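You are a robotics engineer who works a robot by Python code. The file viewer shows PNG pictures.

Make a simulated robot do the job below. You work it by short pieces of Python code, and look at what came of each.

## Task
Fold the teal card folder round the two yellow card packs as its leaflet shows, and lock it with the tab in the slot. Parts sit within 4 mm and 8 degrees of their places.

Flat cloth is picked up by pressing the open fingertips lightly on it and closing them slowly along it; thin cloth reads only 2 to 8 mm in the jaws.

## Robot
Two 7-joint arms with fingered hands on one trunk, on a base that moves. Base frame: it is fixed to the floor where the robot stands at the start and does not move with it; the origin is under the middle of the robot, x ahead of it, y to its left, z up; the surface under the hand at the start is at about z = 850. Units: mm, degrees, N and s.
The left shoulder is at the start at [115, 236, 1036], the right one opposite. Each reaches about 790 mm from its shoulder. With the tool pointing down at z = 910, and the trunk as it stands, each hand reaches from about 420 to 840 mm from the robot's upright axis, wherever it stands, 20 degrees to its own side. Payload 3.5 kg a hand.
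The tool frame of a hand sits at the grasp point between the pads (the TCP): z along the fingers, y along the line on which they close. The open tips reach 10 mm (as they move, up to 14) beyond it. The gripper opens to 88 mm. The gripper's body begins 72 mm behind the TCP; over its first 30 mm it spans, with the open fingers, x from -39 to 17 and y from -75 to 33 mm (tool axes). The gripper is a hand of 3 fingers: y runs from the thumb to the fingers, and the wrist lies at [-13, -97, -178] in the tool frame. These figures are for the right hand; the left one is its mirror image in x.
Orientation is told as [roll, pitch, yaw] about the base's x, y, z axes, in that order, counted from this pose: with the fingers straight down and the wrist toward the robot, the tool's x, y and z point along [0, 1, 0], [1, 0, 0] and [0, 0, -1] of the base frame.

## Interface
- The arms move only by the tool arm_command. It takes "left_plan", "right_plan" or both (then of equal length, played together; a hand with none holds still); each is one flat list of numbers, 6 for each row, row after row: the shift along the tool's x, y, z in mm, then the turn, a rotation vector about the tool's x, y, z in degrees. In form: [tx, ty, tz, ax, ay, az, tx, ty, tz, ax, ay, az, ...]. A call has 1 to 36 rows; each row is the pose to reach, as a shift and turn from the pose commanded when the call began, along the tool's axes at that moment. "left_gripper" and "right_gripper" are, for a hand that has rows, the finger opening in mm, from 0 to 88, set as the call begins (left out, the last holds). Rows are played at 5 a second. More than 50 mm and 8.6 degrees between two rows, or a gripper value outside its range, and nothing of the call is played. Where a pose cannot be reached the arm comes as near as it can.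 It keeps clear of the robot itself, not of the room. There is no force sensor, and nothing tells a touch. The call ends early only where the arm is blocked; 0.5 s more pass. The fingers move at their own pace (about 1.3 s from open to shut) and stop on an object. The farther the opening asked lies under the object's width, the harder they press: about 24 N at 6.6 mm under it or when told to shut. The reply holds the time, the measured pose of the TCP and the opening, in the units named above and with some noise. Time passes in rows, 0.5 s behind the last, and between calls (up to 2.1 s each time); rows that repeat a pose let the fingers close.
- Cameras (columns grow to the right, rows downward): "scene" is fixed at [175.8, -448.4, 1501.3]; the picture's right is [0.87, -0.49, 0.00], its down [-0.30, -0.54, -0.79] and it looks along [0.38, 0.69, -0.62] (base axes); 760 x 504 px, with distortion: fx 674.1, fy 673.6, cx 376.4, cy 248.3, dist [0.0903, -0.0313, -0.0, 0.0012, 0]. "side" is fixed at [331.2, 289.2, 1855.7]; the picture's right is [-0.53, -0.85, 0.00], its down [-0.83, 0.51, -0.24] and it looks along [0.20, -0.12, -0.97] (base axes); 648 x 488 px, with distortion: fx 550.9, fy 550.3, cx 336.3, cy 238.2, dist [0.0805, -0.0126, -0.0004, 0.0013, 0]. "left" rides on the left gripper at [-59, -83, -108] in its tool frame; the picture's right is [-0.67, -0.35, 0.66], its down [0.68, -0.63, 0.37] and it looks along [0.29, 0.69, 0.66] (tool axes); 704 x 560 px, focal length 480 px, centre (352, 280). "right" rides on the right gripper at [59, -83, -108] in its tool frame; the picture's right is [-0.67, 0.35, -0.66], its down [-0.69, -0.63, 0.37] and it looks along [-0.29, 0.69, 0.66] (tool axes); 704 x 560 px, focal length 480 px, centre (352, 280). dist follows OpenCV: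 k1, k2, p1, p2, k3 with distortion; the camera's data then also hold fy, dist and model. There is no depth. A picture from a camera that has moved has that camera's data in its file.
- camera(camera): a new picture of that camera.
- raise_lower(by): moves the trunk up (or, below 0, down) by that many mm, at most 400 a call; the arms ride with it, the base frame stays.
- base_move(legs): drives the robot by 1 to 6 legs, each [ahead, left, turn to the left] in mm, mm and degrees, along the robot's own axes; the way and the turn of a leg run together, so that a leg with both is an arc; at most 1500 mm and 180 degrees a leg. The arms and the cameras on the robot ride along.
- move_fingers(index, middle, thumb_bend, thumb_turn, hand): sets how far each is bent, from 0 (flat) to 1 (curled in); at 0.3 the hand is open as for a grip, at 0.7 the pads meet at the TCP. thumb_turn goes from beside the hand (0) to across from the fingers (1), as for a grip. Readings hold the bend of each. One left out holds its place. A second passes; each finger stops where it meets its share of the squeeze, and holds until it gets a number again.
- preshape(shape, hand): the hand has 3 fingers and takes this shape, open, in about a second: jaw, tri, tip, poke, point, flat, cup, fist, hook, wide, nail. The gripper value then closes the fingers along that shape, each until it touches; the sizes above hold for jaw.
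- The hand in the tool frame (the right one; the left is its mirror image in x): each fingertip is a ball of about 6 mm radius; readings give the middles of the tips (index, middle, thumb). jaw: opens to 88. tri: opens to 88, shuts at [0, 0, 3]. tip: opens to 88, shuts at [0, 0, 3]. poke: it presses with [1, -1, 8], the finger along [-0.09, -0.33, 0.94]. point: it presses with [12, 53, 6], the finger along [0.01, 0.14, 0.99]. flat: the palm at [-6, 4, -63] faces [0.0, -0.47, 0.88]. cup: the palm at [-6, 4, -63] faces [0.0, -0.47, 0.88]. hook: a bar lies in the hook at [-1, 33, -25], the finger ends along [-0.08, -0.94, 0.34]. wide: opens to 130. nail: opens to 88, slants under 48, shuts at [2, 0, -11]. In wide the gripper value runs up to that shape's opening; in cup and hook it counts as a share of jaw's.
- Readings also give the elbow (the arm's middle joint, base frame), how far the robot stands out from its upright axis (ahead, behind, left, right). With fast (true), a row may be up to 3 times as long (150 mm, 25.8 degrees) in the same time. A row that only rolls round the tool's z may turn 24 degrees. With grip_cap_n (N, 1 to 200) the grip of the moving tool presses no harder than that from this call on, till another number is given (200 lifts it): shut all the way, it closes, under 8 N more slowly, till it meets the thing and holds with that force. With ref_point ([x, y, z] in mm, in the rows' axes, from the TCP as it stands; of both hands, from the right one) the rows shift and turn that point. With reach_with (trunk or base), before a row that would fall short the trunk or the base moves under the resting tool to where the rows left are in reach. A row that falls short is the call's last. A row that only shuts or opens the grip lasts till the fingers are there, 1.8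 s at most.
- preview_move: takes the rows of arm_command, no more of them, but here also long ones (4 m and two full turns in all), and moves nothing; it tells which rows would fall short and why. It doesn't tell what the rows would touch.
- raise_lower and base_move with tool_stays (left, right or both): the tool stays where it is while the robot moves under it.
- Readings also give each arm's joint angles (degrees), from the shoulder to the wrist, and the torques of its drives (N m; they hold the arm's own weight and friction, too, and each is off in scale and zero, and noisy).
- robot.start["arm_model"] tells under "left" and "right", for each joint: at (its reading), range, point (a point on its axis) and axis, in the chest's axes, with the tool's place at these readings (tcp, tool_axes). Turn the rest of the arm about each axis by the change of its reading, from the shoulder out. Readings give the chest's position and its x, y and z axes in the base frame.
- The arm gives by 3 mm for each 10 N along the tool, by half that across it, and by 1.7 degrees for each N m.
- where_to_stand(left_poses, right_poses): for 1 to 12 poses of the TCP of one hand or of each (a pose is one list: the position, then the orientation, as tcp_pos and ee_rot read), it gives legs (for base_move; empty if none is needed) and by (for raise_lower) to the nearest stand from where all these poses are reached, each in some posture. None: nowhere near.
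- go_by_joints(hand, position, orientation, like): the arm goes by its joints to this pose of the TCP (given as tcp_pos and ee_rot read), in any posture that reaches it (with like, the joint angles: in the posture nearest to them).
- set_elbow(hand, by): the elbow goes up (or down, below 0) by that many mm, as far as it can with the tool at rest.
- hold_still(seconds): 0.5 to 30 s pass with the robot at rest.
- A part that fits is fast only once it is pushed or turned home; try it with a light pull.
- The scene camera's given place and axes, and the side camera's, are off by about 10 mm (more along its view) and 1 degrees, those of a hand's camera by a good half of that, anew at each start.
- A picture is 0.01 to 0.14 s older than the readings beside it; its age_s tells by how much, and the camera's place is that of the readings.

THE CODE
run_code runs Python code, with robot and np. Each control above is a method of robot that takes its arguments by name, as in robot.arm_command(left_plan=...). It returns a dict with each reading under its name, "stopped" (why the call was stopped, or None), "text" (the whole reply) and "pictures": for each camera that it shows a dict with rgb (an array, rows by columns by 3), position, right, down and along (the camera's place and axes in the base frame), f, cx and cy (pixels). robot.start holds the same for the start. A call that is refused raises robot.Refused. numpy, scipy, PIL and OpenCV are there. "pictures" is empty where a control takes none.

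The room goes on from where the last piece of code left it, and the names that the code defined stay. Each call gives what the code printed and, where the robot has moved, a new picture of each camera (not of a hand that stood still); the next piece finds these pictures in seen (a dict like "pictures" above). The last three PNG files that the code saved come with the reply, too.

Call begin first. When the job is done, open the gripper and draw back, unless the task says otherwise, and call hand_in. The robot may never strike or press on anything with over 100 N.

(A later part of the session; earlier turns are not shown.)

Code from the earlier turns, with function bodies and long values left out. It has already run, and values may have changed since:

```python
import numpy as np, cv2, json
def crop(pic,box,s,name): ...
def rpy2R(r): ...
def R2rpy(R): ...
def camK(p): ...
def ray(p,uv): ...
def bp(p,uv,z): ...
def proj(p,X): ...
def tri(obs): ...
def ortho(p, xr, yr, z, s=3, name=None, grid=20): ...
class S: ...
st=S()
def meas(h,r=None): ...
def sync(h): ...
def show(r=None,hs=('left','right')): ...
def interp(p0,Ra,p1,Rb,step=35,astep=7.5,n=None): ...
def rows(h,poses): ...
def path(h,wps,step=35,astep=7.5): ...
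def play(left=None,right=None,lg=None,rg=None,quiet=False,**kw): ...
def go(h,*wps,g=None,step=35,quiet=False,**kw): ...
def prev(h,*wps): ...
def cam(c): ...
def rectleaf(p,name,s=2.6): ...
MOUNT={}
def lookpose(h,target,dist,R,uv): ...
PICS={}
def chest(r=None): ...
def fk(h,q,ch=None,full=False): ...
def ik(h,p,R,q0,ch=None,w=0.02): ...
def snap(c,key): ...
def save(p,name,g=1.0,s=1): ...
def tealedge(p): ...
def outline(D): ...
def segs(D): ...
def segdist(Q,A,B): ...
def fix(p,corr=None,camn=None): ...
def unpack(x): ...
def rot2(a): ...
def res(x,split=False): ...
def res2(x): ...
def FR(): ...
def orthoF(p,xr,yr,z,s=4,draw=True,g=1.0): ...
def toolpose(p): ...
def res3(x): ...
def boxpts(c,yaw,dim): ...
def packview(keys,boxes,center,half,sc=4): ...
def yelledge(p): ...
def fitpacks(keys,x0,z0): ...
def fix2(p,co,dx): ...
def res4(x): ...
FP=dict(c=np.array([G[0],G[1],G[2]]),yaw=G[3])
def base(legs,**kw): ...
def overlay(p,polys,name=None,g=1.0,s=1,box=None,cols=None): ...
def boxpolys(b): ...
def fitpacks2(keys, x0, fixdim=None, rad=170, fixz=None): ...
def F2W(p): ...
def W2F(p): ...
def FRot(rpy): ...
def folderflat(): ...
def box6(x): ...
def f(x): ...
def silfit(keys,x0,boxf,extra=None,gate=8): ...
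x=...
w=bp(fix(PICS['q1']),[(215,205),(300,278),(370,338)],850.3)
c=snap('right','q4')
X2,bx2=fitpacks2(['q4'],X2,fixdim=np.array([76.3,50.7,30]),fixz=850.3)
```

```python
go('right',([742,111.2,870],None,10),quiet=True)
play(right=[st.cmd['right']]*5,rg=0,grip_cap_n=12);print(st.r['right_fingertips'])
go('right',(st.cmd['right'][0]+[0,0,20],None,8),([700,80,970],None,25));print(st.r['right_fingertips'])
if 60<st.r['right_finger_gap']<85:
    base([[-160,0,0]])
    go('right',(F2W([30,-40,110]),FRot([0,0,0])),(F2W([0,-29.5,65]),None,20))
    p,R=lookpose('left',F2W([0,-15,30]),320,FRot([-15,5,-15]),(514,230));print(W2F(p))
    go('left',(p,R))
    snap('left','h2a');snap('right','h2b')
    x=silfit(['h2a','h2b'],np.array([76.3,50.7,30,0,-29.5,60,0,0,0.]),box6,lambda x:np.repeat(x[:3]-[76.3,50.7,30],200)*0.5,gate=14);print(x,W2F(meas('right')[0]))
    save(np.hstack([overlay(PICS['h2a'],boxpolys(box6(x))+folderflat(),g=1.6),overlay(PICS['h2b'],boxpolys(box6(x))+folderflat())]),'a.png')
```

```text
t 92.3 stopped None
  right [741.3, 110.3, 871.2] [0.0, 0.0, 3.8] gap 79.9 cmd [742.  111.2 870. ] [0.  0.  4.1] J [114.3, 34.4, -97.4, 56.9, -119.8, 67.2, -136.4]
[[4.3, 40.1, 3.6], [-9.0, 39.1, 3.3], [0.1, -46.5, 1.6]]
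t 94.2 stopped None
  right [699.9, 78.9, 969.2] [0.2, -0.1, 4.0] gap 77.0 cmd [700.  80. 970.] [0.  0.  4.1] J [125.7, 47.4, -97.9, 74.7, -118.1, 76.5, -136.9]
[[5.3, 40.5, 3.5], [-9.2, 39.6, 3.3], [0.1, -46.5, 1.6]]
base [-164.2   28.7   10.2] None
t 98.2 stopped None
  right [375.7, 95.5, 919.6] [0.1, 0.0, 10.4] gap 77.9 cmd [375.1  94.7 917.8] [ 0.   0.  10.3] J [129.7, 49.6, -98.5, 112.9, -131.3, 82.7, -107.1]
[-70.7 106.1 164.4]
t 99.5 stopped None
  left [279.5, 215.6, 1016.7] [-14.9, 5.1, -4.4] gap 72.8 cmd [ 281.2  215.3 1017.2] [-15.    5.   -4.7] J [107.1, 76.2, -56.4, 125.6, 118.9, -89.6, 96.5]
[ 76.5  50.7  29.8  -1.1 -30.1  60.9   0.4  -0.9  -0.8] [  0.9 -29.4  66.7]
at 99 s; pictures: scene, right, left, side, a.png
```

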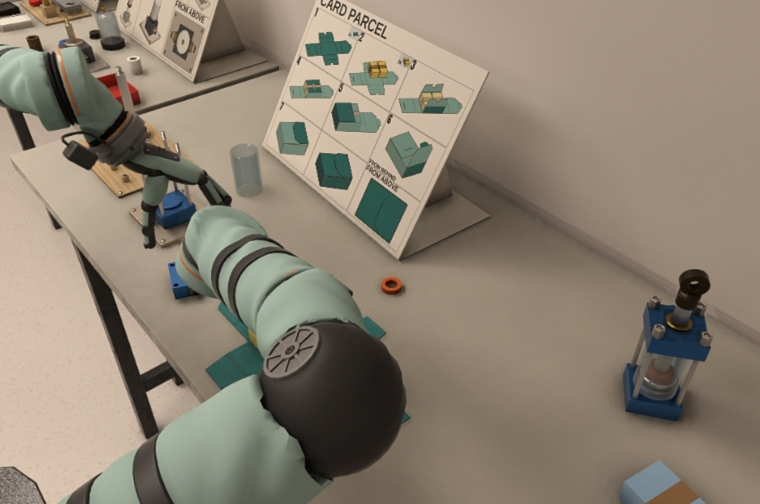

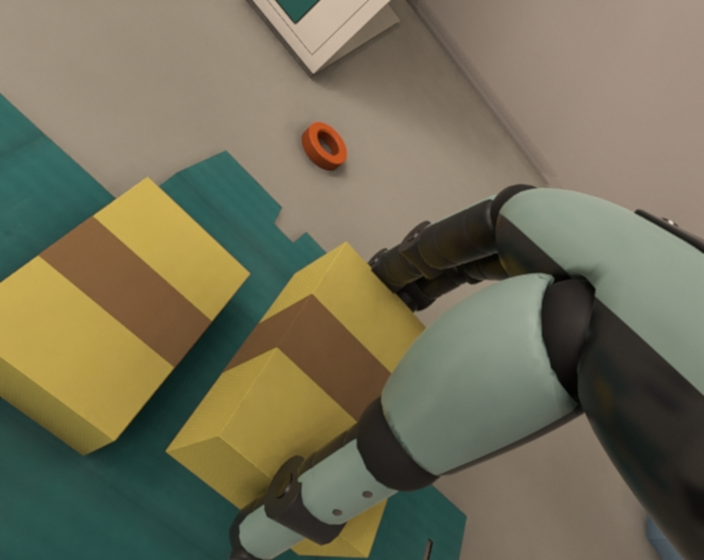

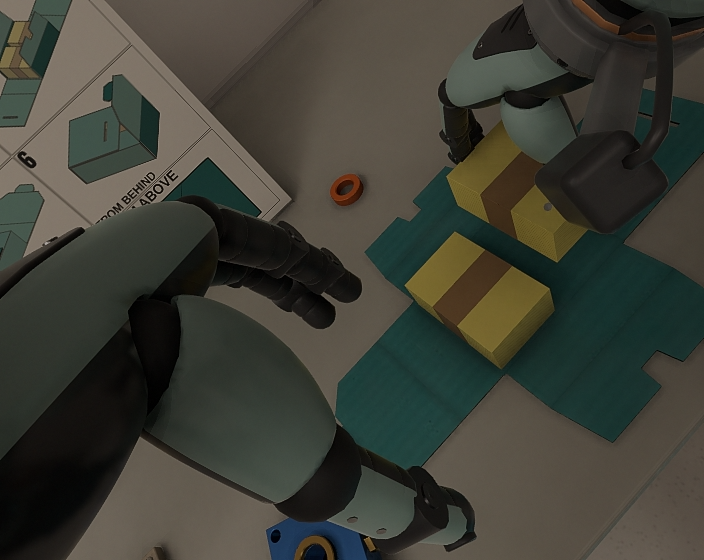

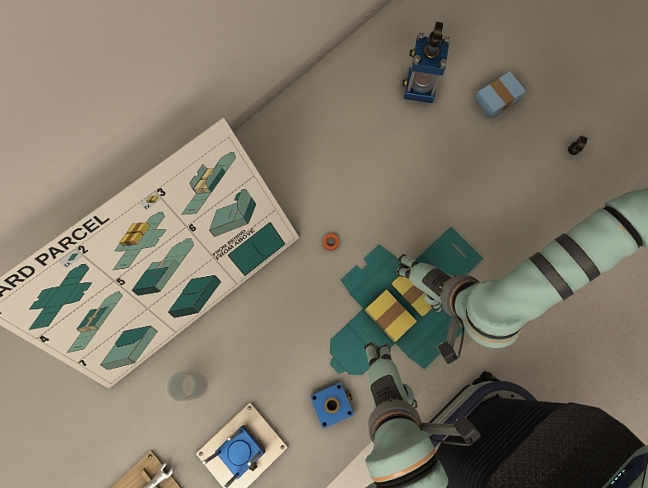

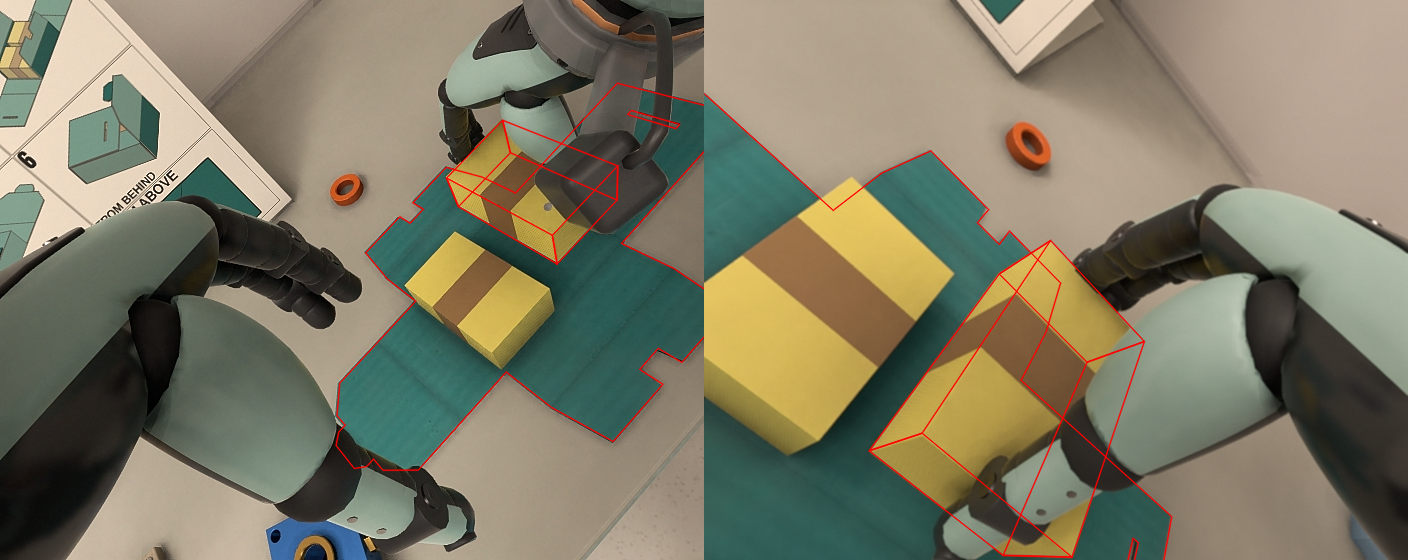

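```python
go('right',(F2W([0.8,-29.2,26]),FRot([0,0,0.6]),12),(F2W([0.8,-29.2,18]),None,3))
play(right=[st.cmd['right']]*3,rg=100)
go('right',(F2W([0.8,-29.2,60]),None,15))
p,R=lookpose('right',F2W([0,0,20]),290,FRot([15,5,15]),(190,230));go('right',(p,R))
snap('left','p2a');snap('right','p2b');snap('side','p2c')
def fitboth(keys,x0=None):
    a=F2W([0,30,0]);b=F2W([0,-30,0])
    X,bb=fitpacks2(keys,np.r_[76.3,50.7,30,FP['c'][2]-0.6,a[0],a[1],FP['yaw'],b[0],b[1],FP['yaw']],fixdim=np.array([76.3,50.7,30]),fixz=FP['c'][2]-0.6)
    print('packs',W2F([X[4],X[5],X[3]]),round(X[6]-FP['yaw'],1),W2F([X[7],X[8],X[3]]),round(X[9]-FP['yaw'],1));return bb
bb=fitboth(['p2a','p2b'])
save(np.hstack([orthoF(PICS[k],(-70,70),(-80,80),29.4,4,False,g) for k,g in(('p2a',1.6),('p2b',1))]),'a.png')
```

```text
t 101.2 stopped None
  right [376.0, 95.2, 873.0] [0.1, 0.1, 10.8] gap 78.1 cmd [375.9  95.1 870.8] [ 0.   0.  10.9] J [124.9, 47.3, -100.8, 113.4, -137.1, 80.4, -102.1]
t 103.4 stopped None
  right [376.9, 95.9, 871.8] [0.1, 0.0, 10.8] gap 97.1 cmd [375.9  95.1 870.8] [ 0.   0.  10.9] J [124.9, 47.3, -100.9, 113.5, -137.3, 80.3, -101.9]
t 104.6 stopped None
  right [375.1, 95.8, 913.5] [0.1, 0.0, 10.9] gap 97.1 cmd [375.9  95.1 912.8] [ 0.   0.  10.9] J [129.2, 49.5, -98.8, 113.0, -131.6, 82.0, -106.9]
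t 105.9 stopped None
  right [332.7, 4.8, 982.9] [15.2, 4.8, 25.3] gap 97.1 cmd [333.7   4.6 982.7] [15.   5.  25.3] J [125.5, 80.8, -87.5, 126.0, -105.5, 66.9, -130.9]
packs [ 0.5 30.7 -1. ] -0.2 [  0.1 -30.4  -1. ] 1.4
at 106 s; pictures: scene, right, side, a.png
```

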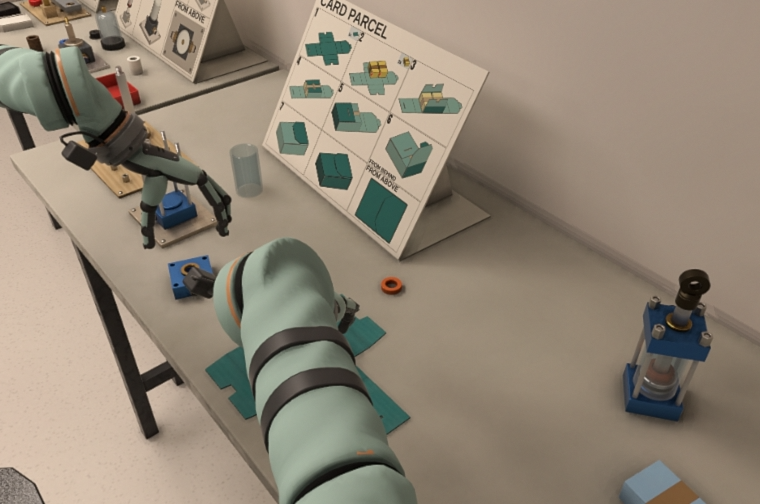

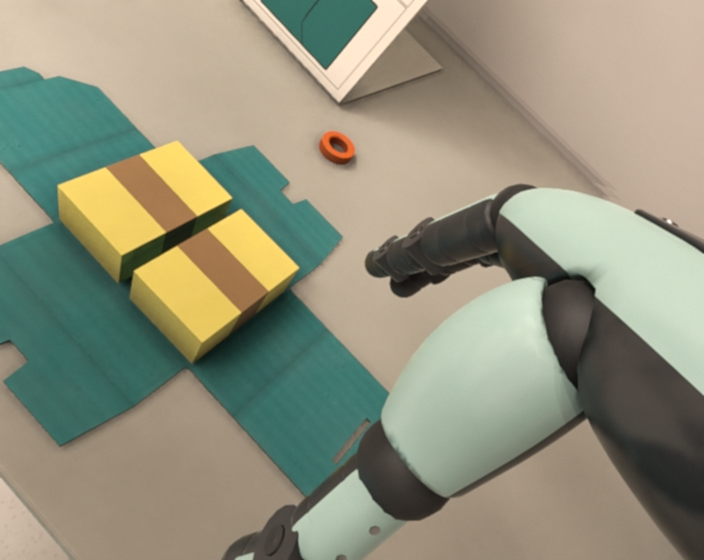

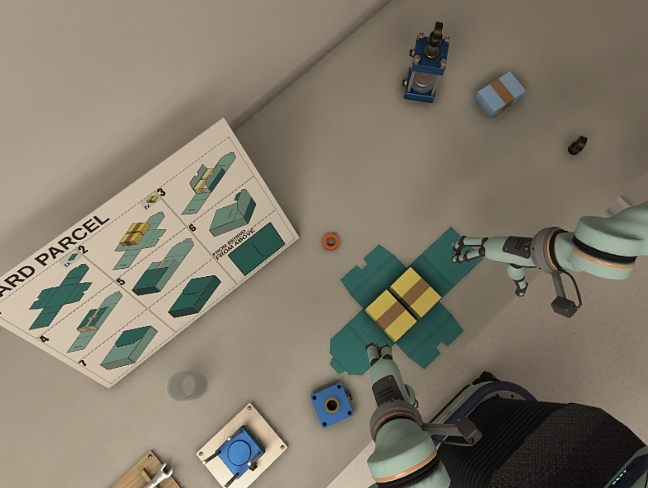

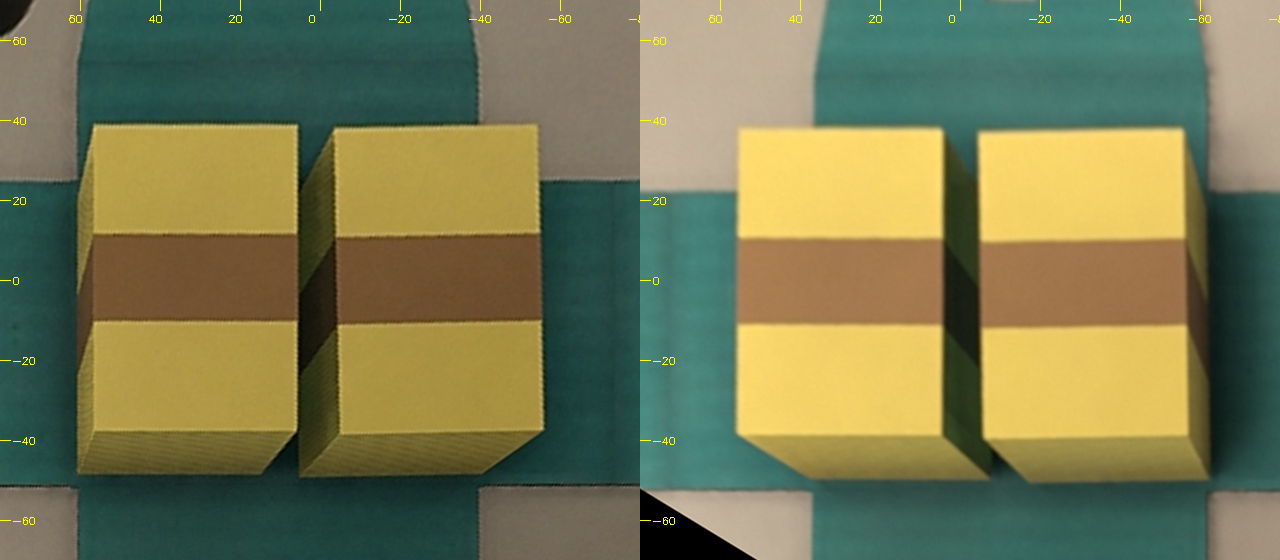

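```python
FP['c']=np.array([369.8,123.7,852.2])
st.r=robot.preshape(shape='nail',hand='right')
r=play(right=path('right',[(F2W([70,-30,100]),FRot([0,0,0]))]),rg=20);print(r['right_fingertips'],r['right_bend'])
r=play(right=[st.cmd['right']]*2,quiet=True);print(r['right_fingertips'],r['right_bend'])
def fingers(h,**kw):
    st.r=robot.move_fingers(hand=h,**kw);print(h,kw,st.r[h+'_fingertips'],st.r[h+'_bend'],st.r['stopped']);return st.r
fingers('right',thumb_bend=0.0);
fingers('right',thumb_turn=0.0);
p,R=lookpose('left',F2W([90,-30,95]),230,FRot([-45,0,-25]),(534,220));print(W2F(p),W2F(p+R@MOUNT['left'][0]))
go('left',(p,R));print(st.r['left_elbow'])
```

```text
t 108.3 stopped None
  right [443.0, 107.9, 952.6] [0.0, 0.0, 10.2] gap 26.3 cmd [444.  106.7 952.2] [ 0.   0.  10.3] J [129.5, 46.9, -97.3, 95.1, -123.6, 79.5, -121.8]
[[2.1, 15.8, -10.7], [-8.3, -3.0, -40.2], [0.8, -21.1, -12.0]] [0.71, 0.93, 0.48, 1.0]
[[2.1, 15.8, -10.7], [-7.0, -3.4, -38.8], [1.5, -16.5, -11.1]] [0.71, 0.93, 0.5, 1.0]
right {'thumb_bend': 0.0} [[2.1, 15.8, -10.7], [-7.0, -3.4, -38.8], [-7.1, -35.6, -1.2]] [0.71, 0.93, 0.38, 1.0] None
right {'thumb_turn': 0.0} [[2.1, 15.8, -10.7], [-7.0, -3.4, -38.8], [-3.2, -59.2, -3.0]] [0.71, 0.93, 0.04, 1.0] None
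[85.  87.1 98.9] [ 24.4 153.6 217. ]
t 113.1 stopped None
  left [436.7, 224.3, 948.6] [-45.2, 0.2, -14.9] gap 72.8 cmd [437.8 224.6 951.1] [-45.    0.  -14.7] J [80.9, 57.5, -44.4, 85.4, 124.5, -65.0, 45.2]
[117.9, 498.9, 1003.7]
at 113 s; pictures: scene, right, left, side
```

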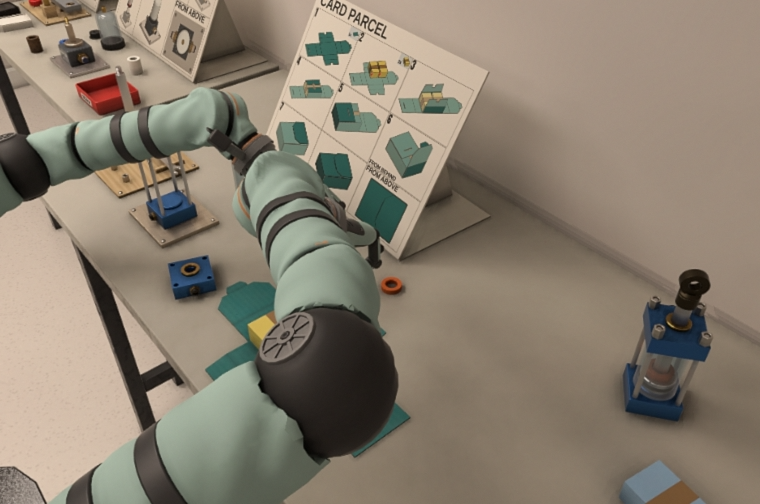

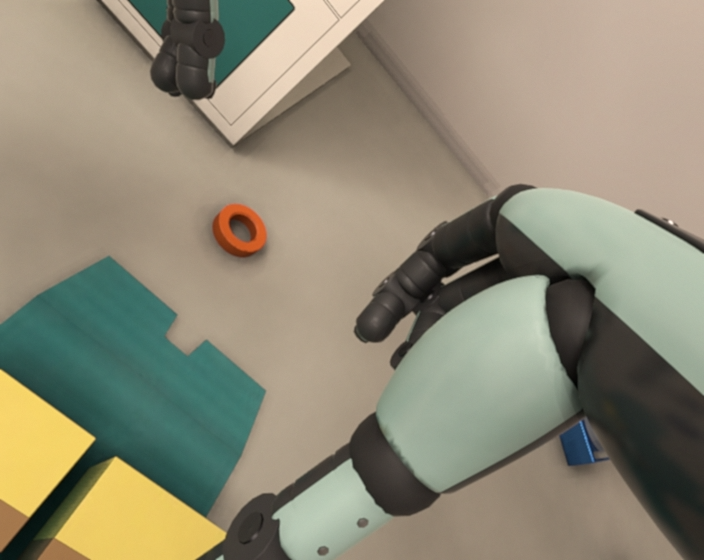

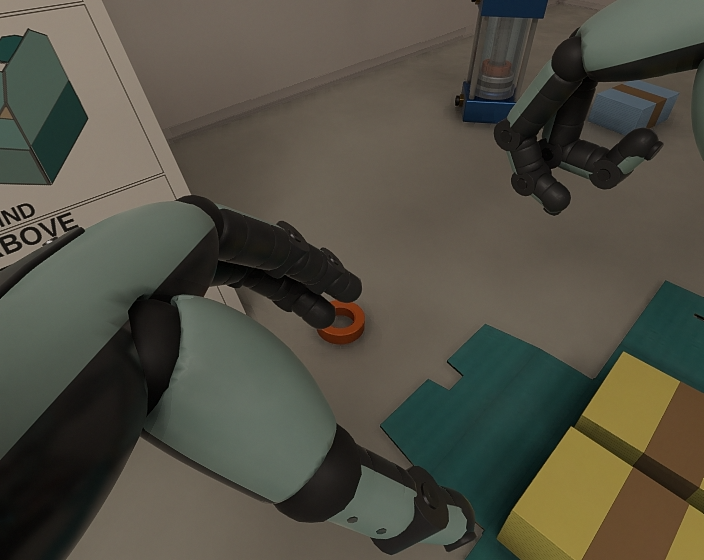

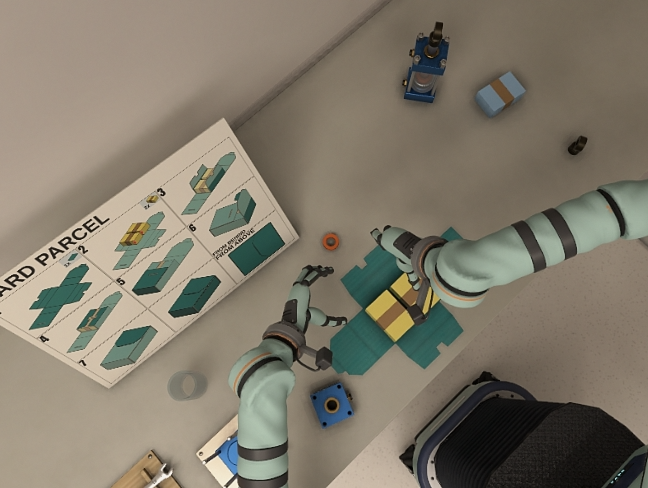

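```python
RODS=[np.array([x,y,z]) for x,y in((296,448),(289,507),(348,478),(331,526),(340,452)) for z in(993,960,920)]
def seg_pt(a,b,p):
    t=np.clip((p-a)@(b-a)/((b-a)@(b-a)),0,1);return np.linalg.norm(a+t*(b-a)-p)
def clear(h='left',q=None):
    q=st.r[h+'_joint angles'] if q is None else q
    p,R,pts=fk(h,q,None,True);sg=[(pts[2],pts[3],55),(pts[3],pts[4],55),(pts[4],pts[5],48),(pts[5],pts[6],48),(pts[6],p+R@[0,-20,-72],40)]
    return round(min(seg_pt(a,b,o)-r-5 for a,b,r in sg for o in RODS))
print('clear',clear())
r=robot.set_elbow(hand='left',by=70);st.r=r;print(r['left_elbow'],r['left_joint angles'],clear())
print(r['right_fingertips'],r['right_bend'])
fingers('right',thumb_turn=0.0);fingers('right',thumb_turn=0.0,thumb_bend=0.0);
```

```text
clear -2
[116.8, 508.0, 1067.4] [96.3, 65.3, -70.7, 86.3, 139.8, -49.1, 32.0] 25
[[2.1, 15.8, -10.7], [-7.0, -3.4, -38.8], [19.1, -65.7, -7.2]] [0.71, 0.93, 0.03, 0.84]
right {'thumb_turn': 0.0} [[2.1, 15.8, -10.7], [-7.0, -3.4, -38.8], [33.7, -65.5, -11.0]] [0.71, 0.93, 0.0, 0.74] None
right {'thumb_turn': 0.0, 'thumb_bend': 0.0} [[2.1, 15.8, -10.7], [-7.0, -3.4, -38.8], [51.0, -64.1, -19.9]] [0.71, 0.93, 0.0, 0.59] None
at 117 s; pictures: scene, right, side
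```

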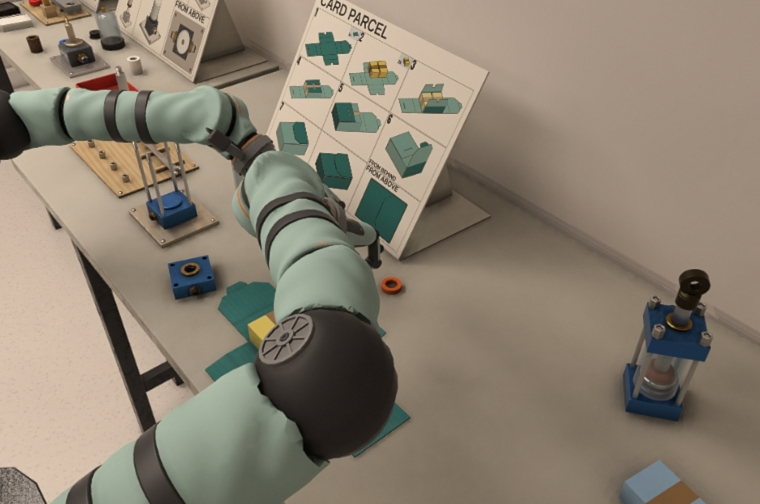

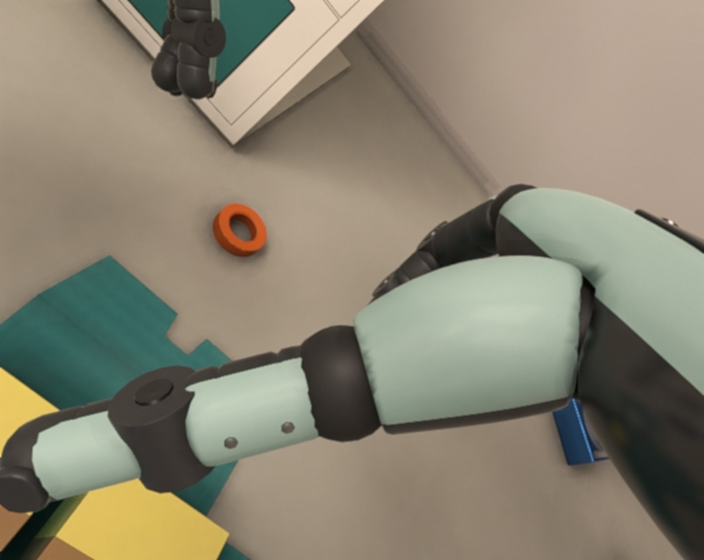

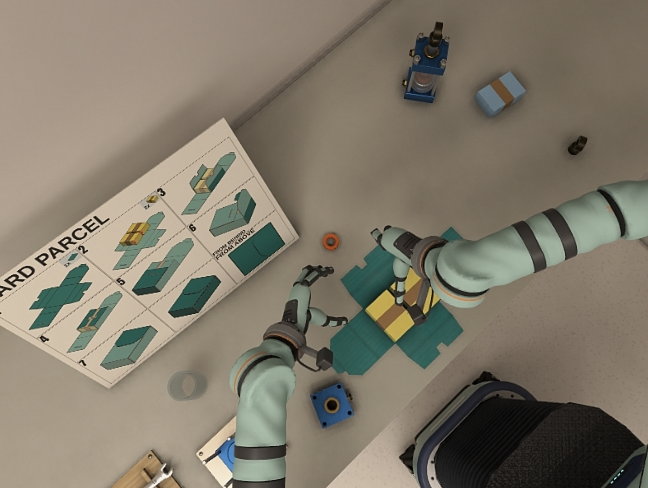

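```python
r=robot.raise_lower(by=80,tool_stays='both');st.r=r;show();print(r['chest position'],r['left_elbow'],r['right_elbow'],clear(),r['robot x, y, heading'])
r=robot.hold_still(seconds=3);st.r=r;print(r['right_fingertips'],r['right_bend'])
```

```text
t 118.8 stopped None
  left [437.0, 224.4, 948.5] [-45.2, 0.1, -14.9] gap 72.8 cmd [437.8 224.6 951.1] [-45.    0.  -14.7] J [81.1, 52.9, -70.4, 72.0, 141.9, -47.6, 17.1]
  right [445.3, 106.3, 951.7] [0.0, 0.0, 10.2] gap 90.8 cmd [444.  106.7 952.2] [ 0.   0.  10.3] J [113.5, 38.7, -101.3, 87.6, -128.5, 68.9, -115.4]
[-135.8, 36.0, 1123.8] [104.8, 476.7, 1102.9] [253.2, -180.2, 1227.9] 38 [-164.0, 28.7, 10.2]
[[2.1, 15.8, -10.7], [-7.0, -3.4, -38.8], [90.6, -37.3, -74.8]] [0.71, 0.93, 0.04, 0.0]
at 122 s; pictures: scene, right, side
```

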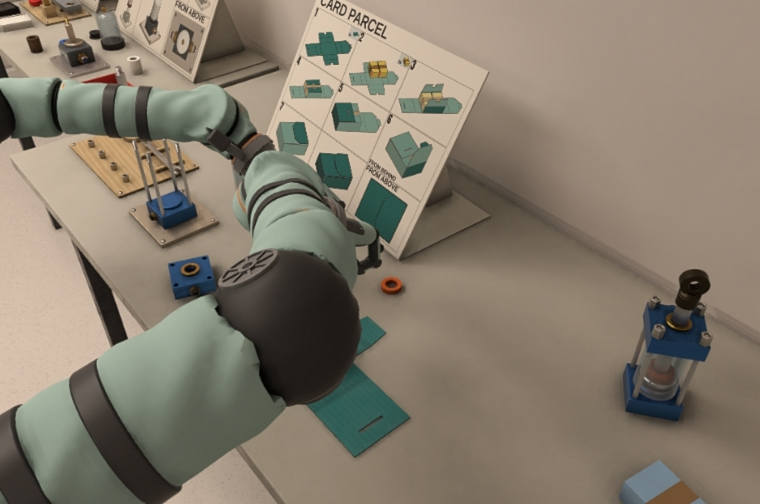

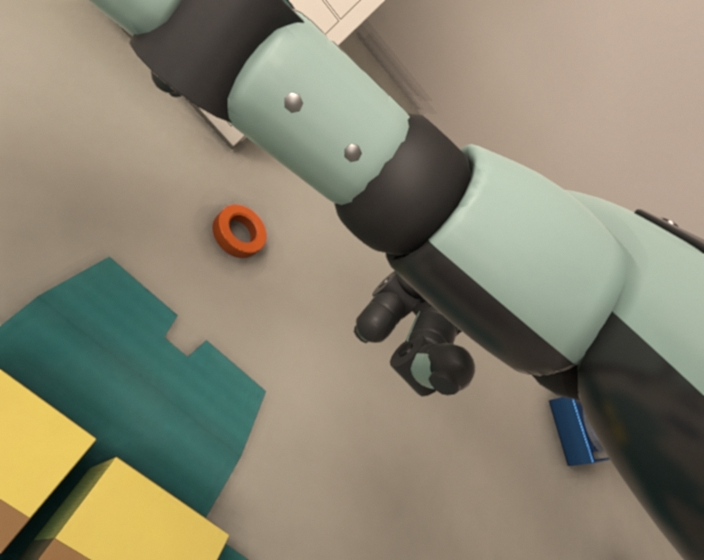

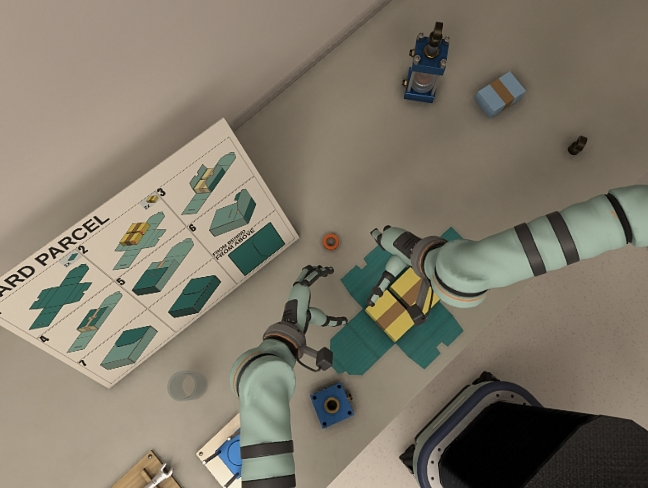

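```python
def tipv(h,i=0): return np.array(st.r[h+'_fingertips'][i],float)
def tipF(h,i=0):
    t,R=meas(h);return W2F(t+R@tipv(h,i))
def tp(pF,rpy,v):
    R=FRot(rpy) if np.ndim(rpy)==1 else rpy
    return (F2W(pF)-R@np.array(v,float),R)
VR=tipv('right').copy()
go('right',tp([119,-28,40],[0,0,0],VR),tp([119,-28,12],[0,0,0],VR)+(12,),quiet=True)
for z in(9,7,6,5,4,3,2):
    play(right=[tp([119,-28,z],[0,0,0],VR)],quiet=True)
    print(z,tipF('right'),tipv('right'),st.r['right_joint torques'])
    if z<7 and (abs(tipv('right')-VR).max()>0.5): break
```

```text
9 [119.3 -27.1   9.3] [  2.1  15.8 -10.7] [12.55, 4.81, 6.61, -1.33, -0.31, -0.15, 0.11]
7 [118.8 -27.5   7.5] [  2.1  15.8 -10.7] [12.75, 4.21, 6.6, -1.5, -0.2, -0.16, 0.0]
6 [118.9 -28.5   6.2] [  2.1  15.8 -10.7] [12.57, 5.24, 6.77, -1.33, -0.3, -0.15, 0.05]
5 [118.5 -27.4   6.2] [  2.1  15.8 -10.7] [12.68, 4.37, 6.58, -1.41, -0.27, -0.06, 0.09]
4 [118.7 -27.8   3.5] [  2.1  15.8 -10.7] [13.16, 4.17, 7.05, -1.3, -0.25, -0.25, 0.08]
3 [118.5 -27.6   3.2] [  2.1  15.8 -10.7] [12.41, 5.15, 6.11, -1.15, -0.23, -0.01, 0.06]
2 [118.9 -27.9   4.2] [  2.1  15.8 -10.7] [12.07, 4.32, 6.92, -1.53, -0.2, -0.11, -0.01]
at 127 s; pictures: scene, right, side
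```

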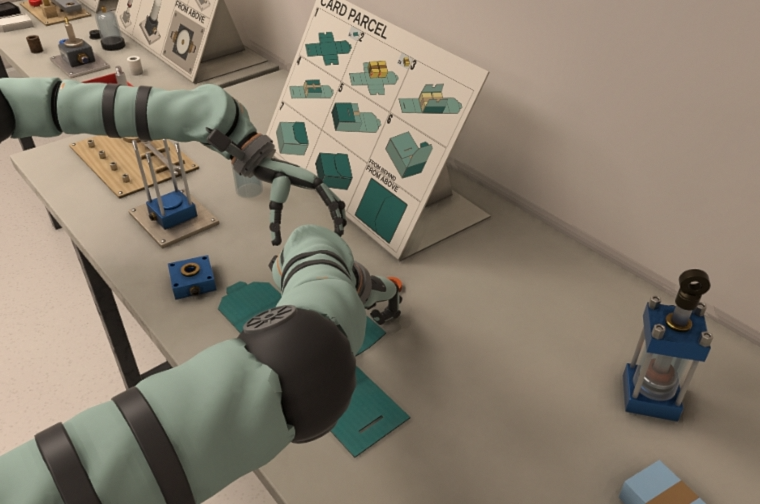

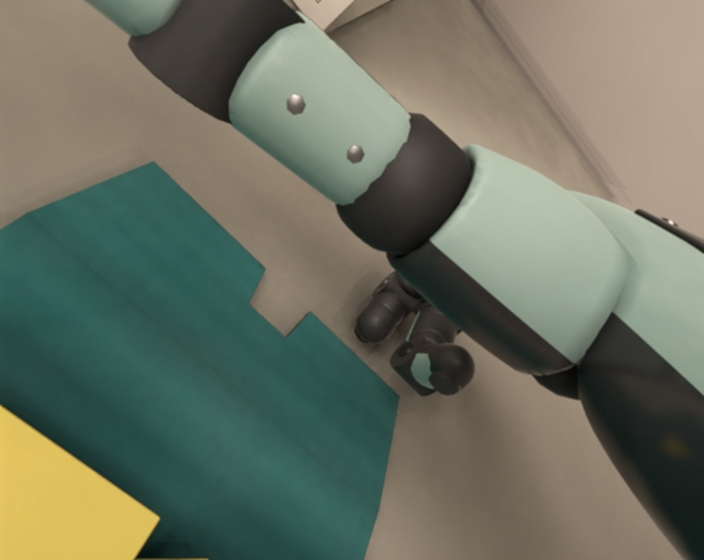

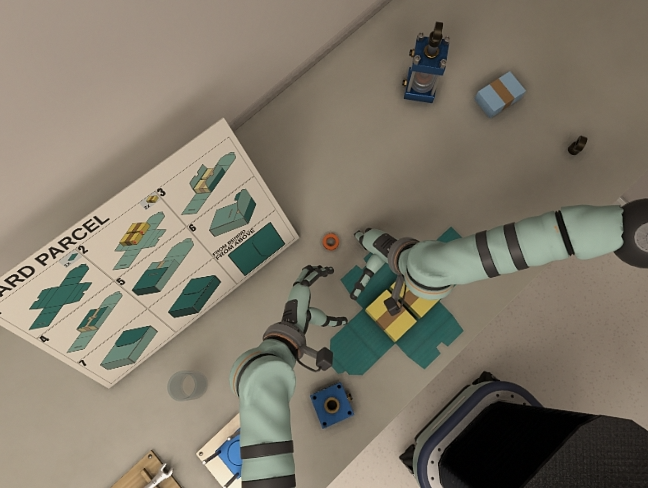

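```python
for z in(1,0):
    play(right=[tp([119,-28,z],[0,0,0],VR)]*2,quiet=True)
    print(z,tipF('right'),tipv('right'),st.r['right_joint torques'])
def zoom(c,PF,half,s,g=1.0):
    p=snap(c,'z') if isinstance(c,str) else c
    u=np.round(proj(fix(p),F2W(PF))).astype(int);pad=np.pad(p['rgb'],((400,400),(400,400),(0,0)))
    im=cv2.resize(pad[u[1]-half+400:u[1]+half+400,u[0]-half+400:u[0]+half+400],None,fx=s,fy=s,interpolation=cv2.INTER_CUBIC)
    return np.clip(im*float(g),0,255).astype(np.uint8)
save(np.hstack([zoom('left',[112,-28,3],50,6,1.8),zoom('right',[112,-28,3],75,4,1.3)]),'a.png')
```

```text
1 [118.4 -27.8   3.9] [  2.1  15.8 -10.7] [11.4, 4.17, 5.53, -1.09, 0.1, 0.07, -0.02]
0 [118.1 -28.2   4.4] [  1.6  15.8 -11.8] [10.98, 3.82, 5.04, -0.94, 0.16, -0.04, 0.02]
at 128 s; pictures: scene, side, a.png
```

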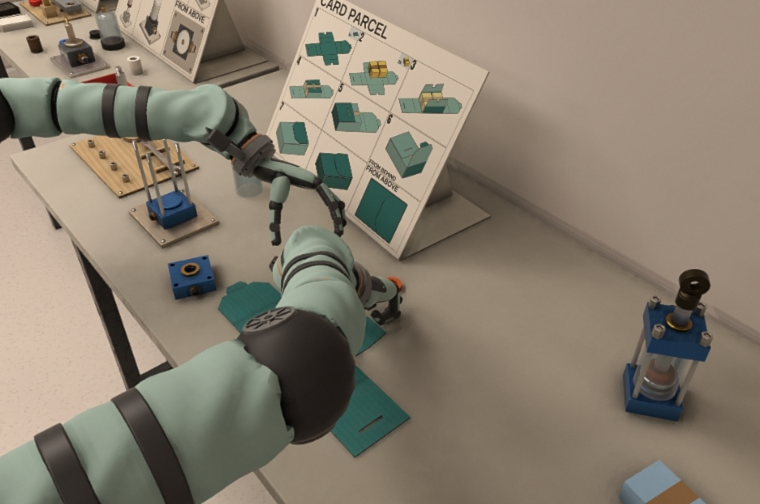

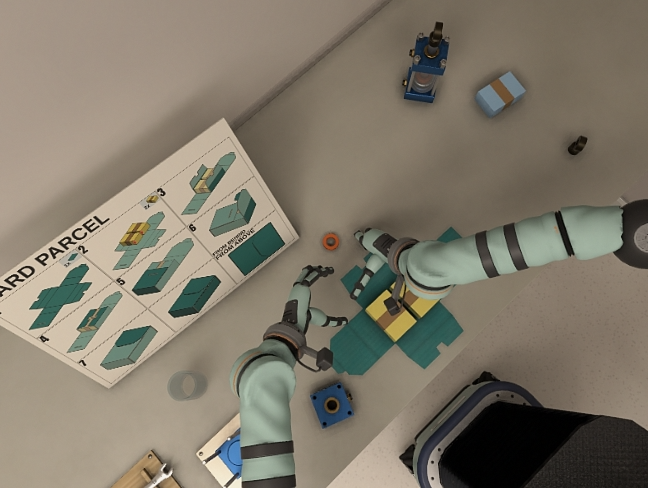

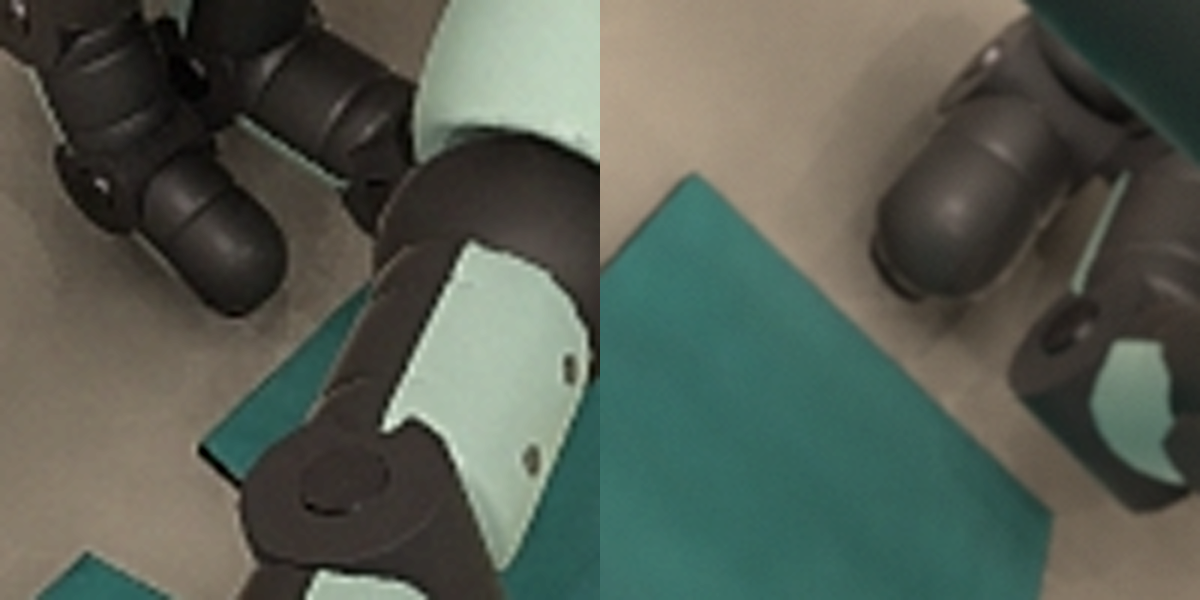

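```python
ims=[]
play(right=[tp([119,-28,2],[0,0,0],VR)],quiet=True)
for X in(113,110,107):
    go('right',tp([X,-28,2],[0,0,0],VR)+(1.5,),quiet=True)
    print(X,tipF('right'),tipv('right'),st.r['right_joint torques'])
    p=snap('right','z');u=proj(fix(p),F2W([109,-28,0])).astype(int)
    ims.append(overlay(p,folderflat(),g=1.3,s=3,box=(230,240,430,440)))
save(np.hstack(ims),'a.png',1,0.8)
```

```text
113 [114.3 -26.5   2.6] [  2.3  16.3 -10.1] [11.81, 4.42, 5.81, -1.18, 0.12, -0.02, -0.1]
110 [112.4 -27.5   3.5] [  2.3  16.9 -11. ] [12.08, 4.43, 5.42, -0.43, 0.01, 0.01, 0.04]
107 [107.9 -27.5   3.2] [  2.3  16.9 -11. ] [11.65, 3.08, 5.99, -0.85, 0.19, -0.03, -0.06]
at 131 s; pictures: scene, right, side, a.png
```

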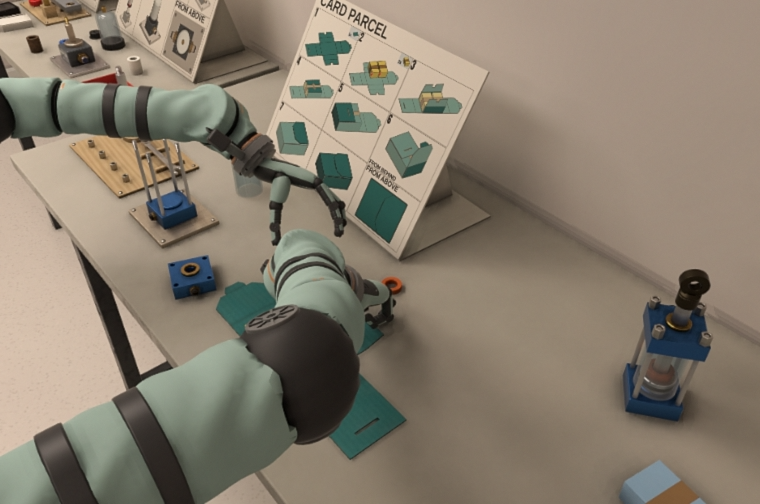

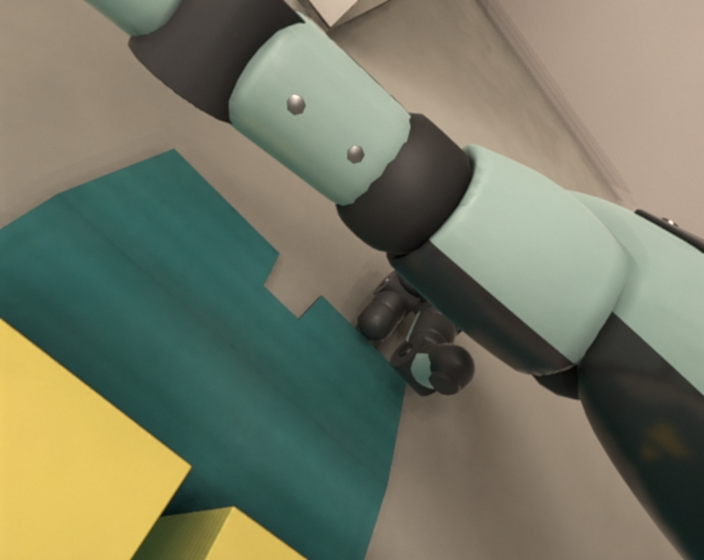

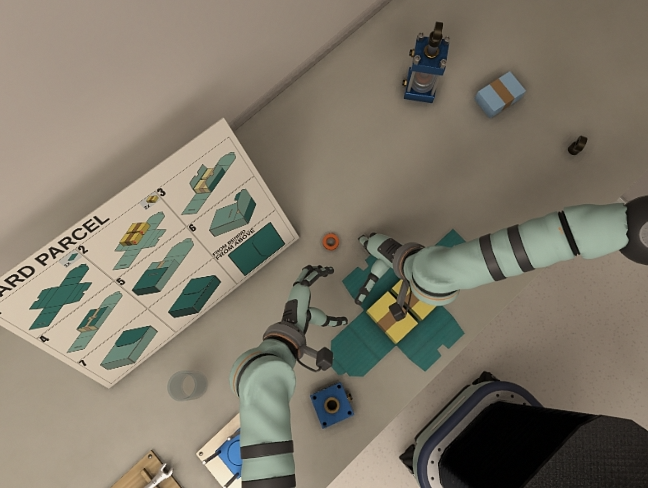

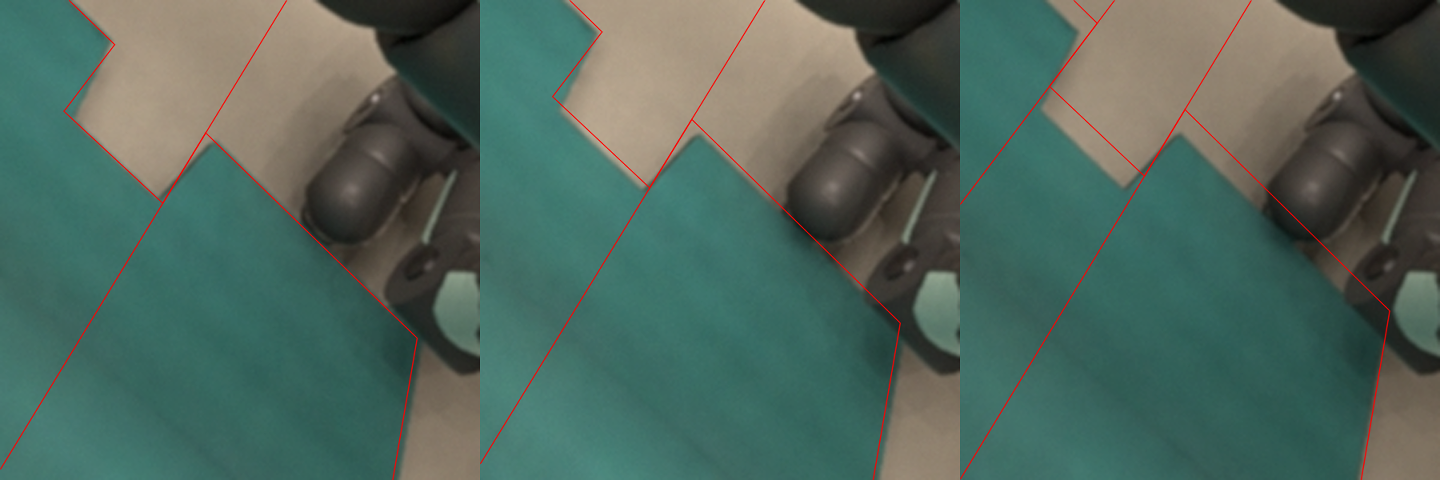

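```python
go('right',tp([105.5,-28,5],[0,0,0],VR)+(1,),tp([103,-28,14],[0,0,0],VR)+(1.5,),quiet=True);print(tipF('right'))
save(np.hstack([zoom('left',[105,-28,8],60,5,1.8),zoom('right',[105,-28,8],100,3,1.3)]),'a.png')
```

```text
[103.  -27.4  12.9]
at 133 s; pictures: scene, right, side, a.png
```

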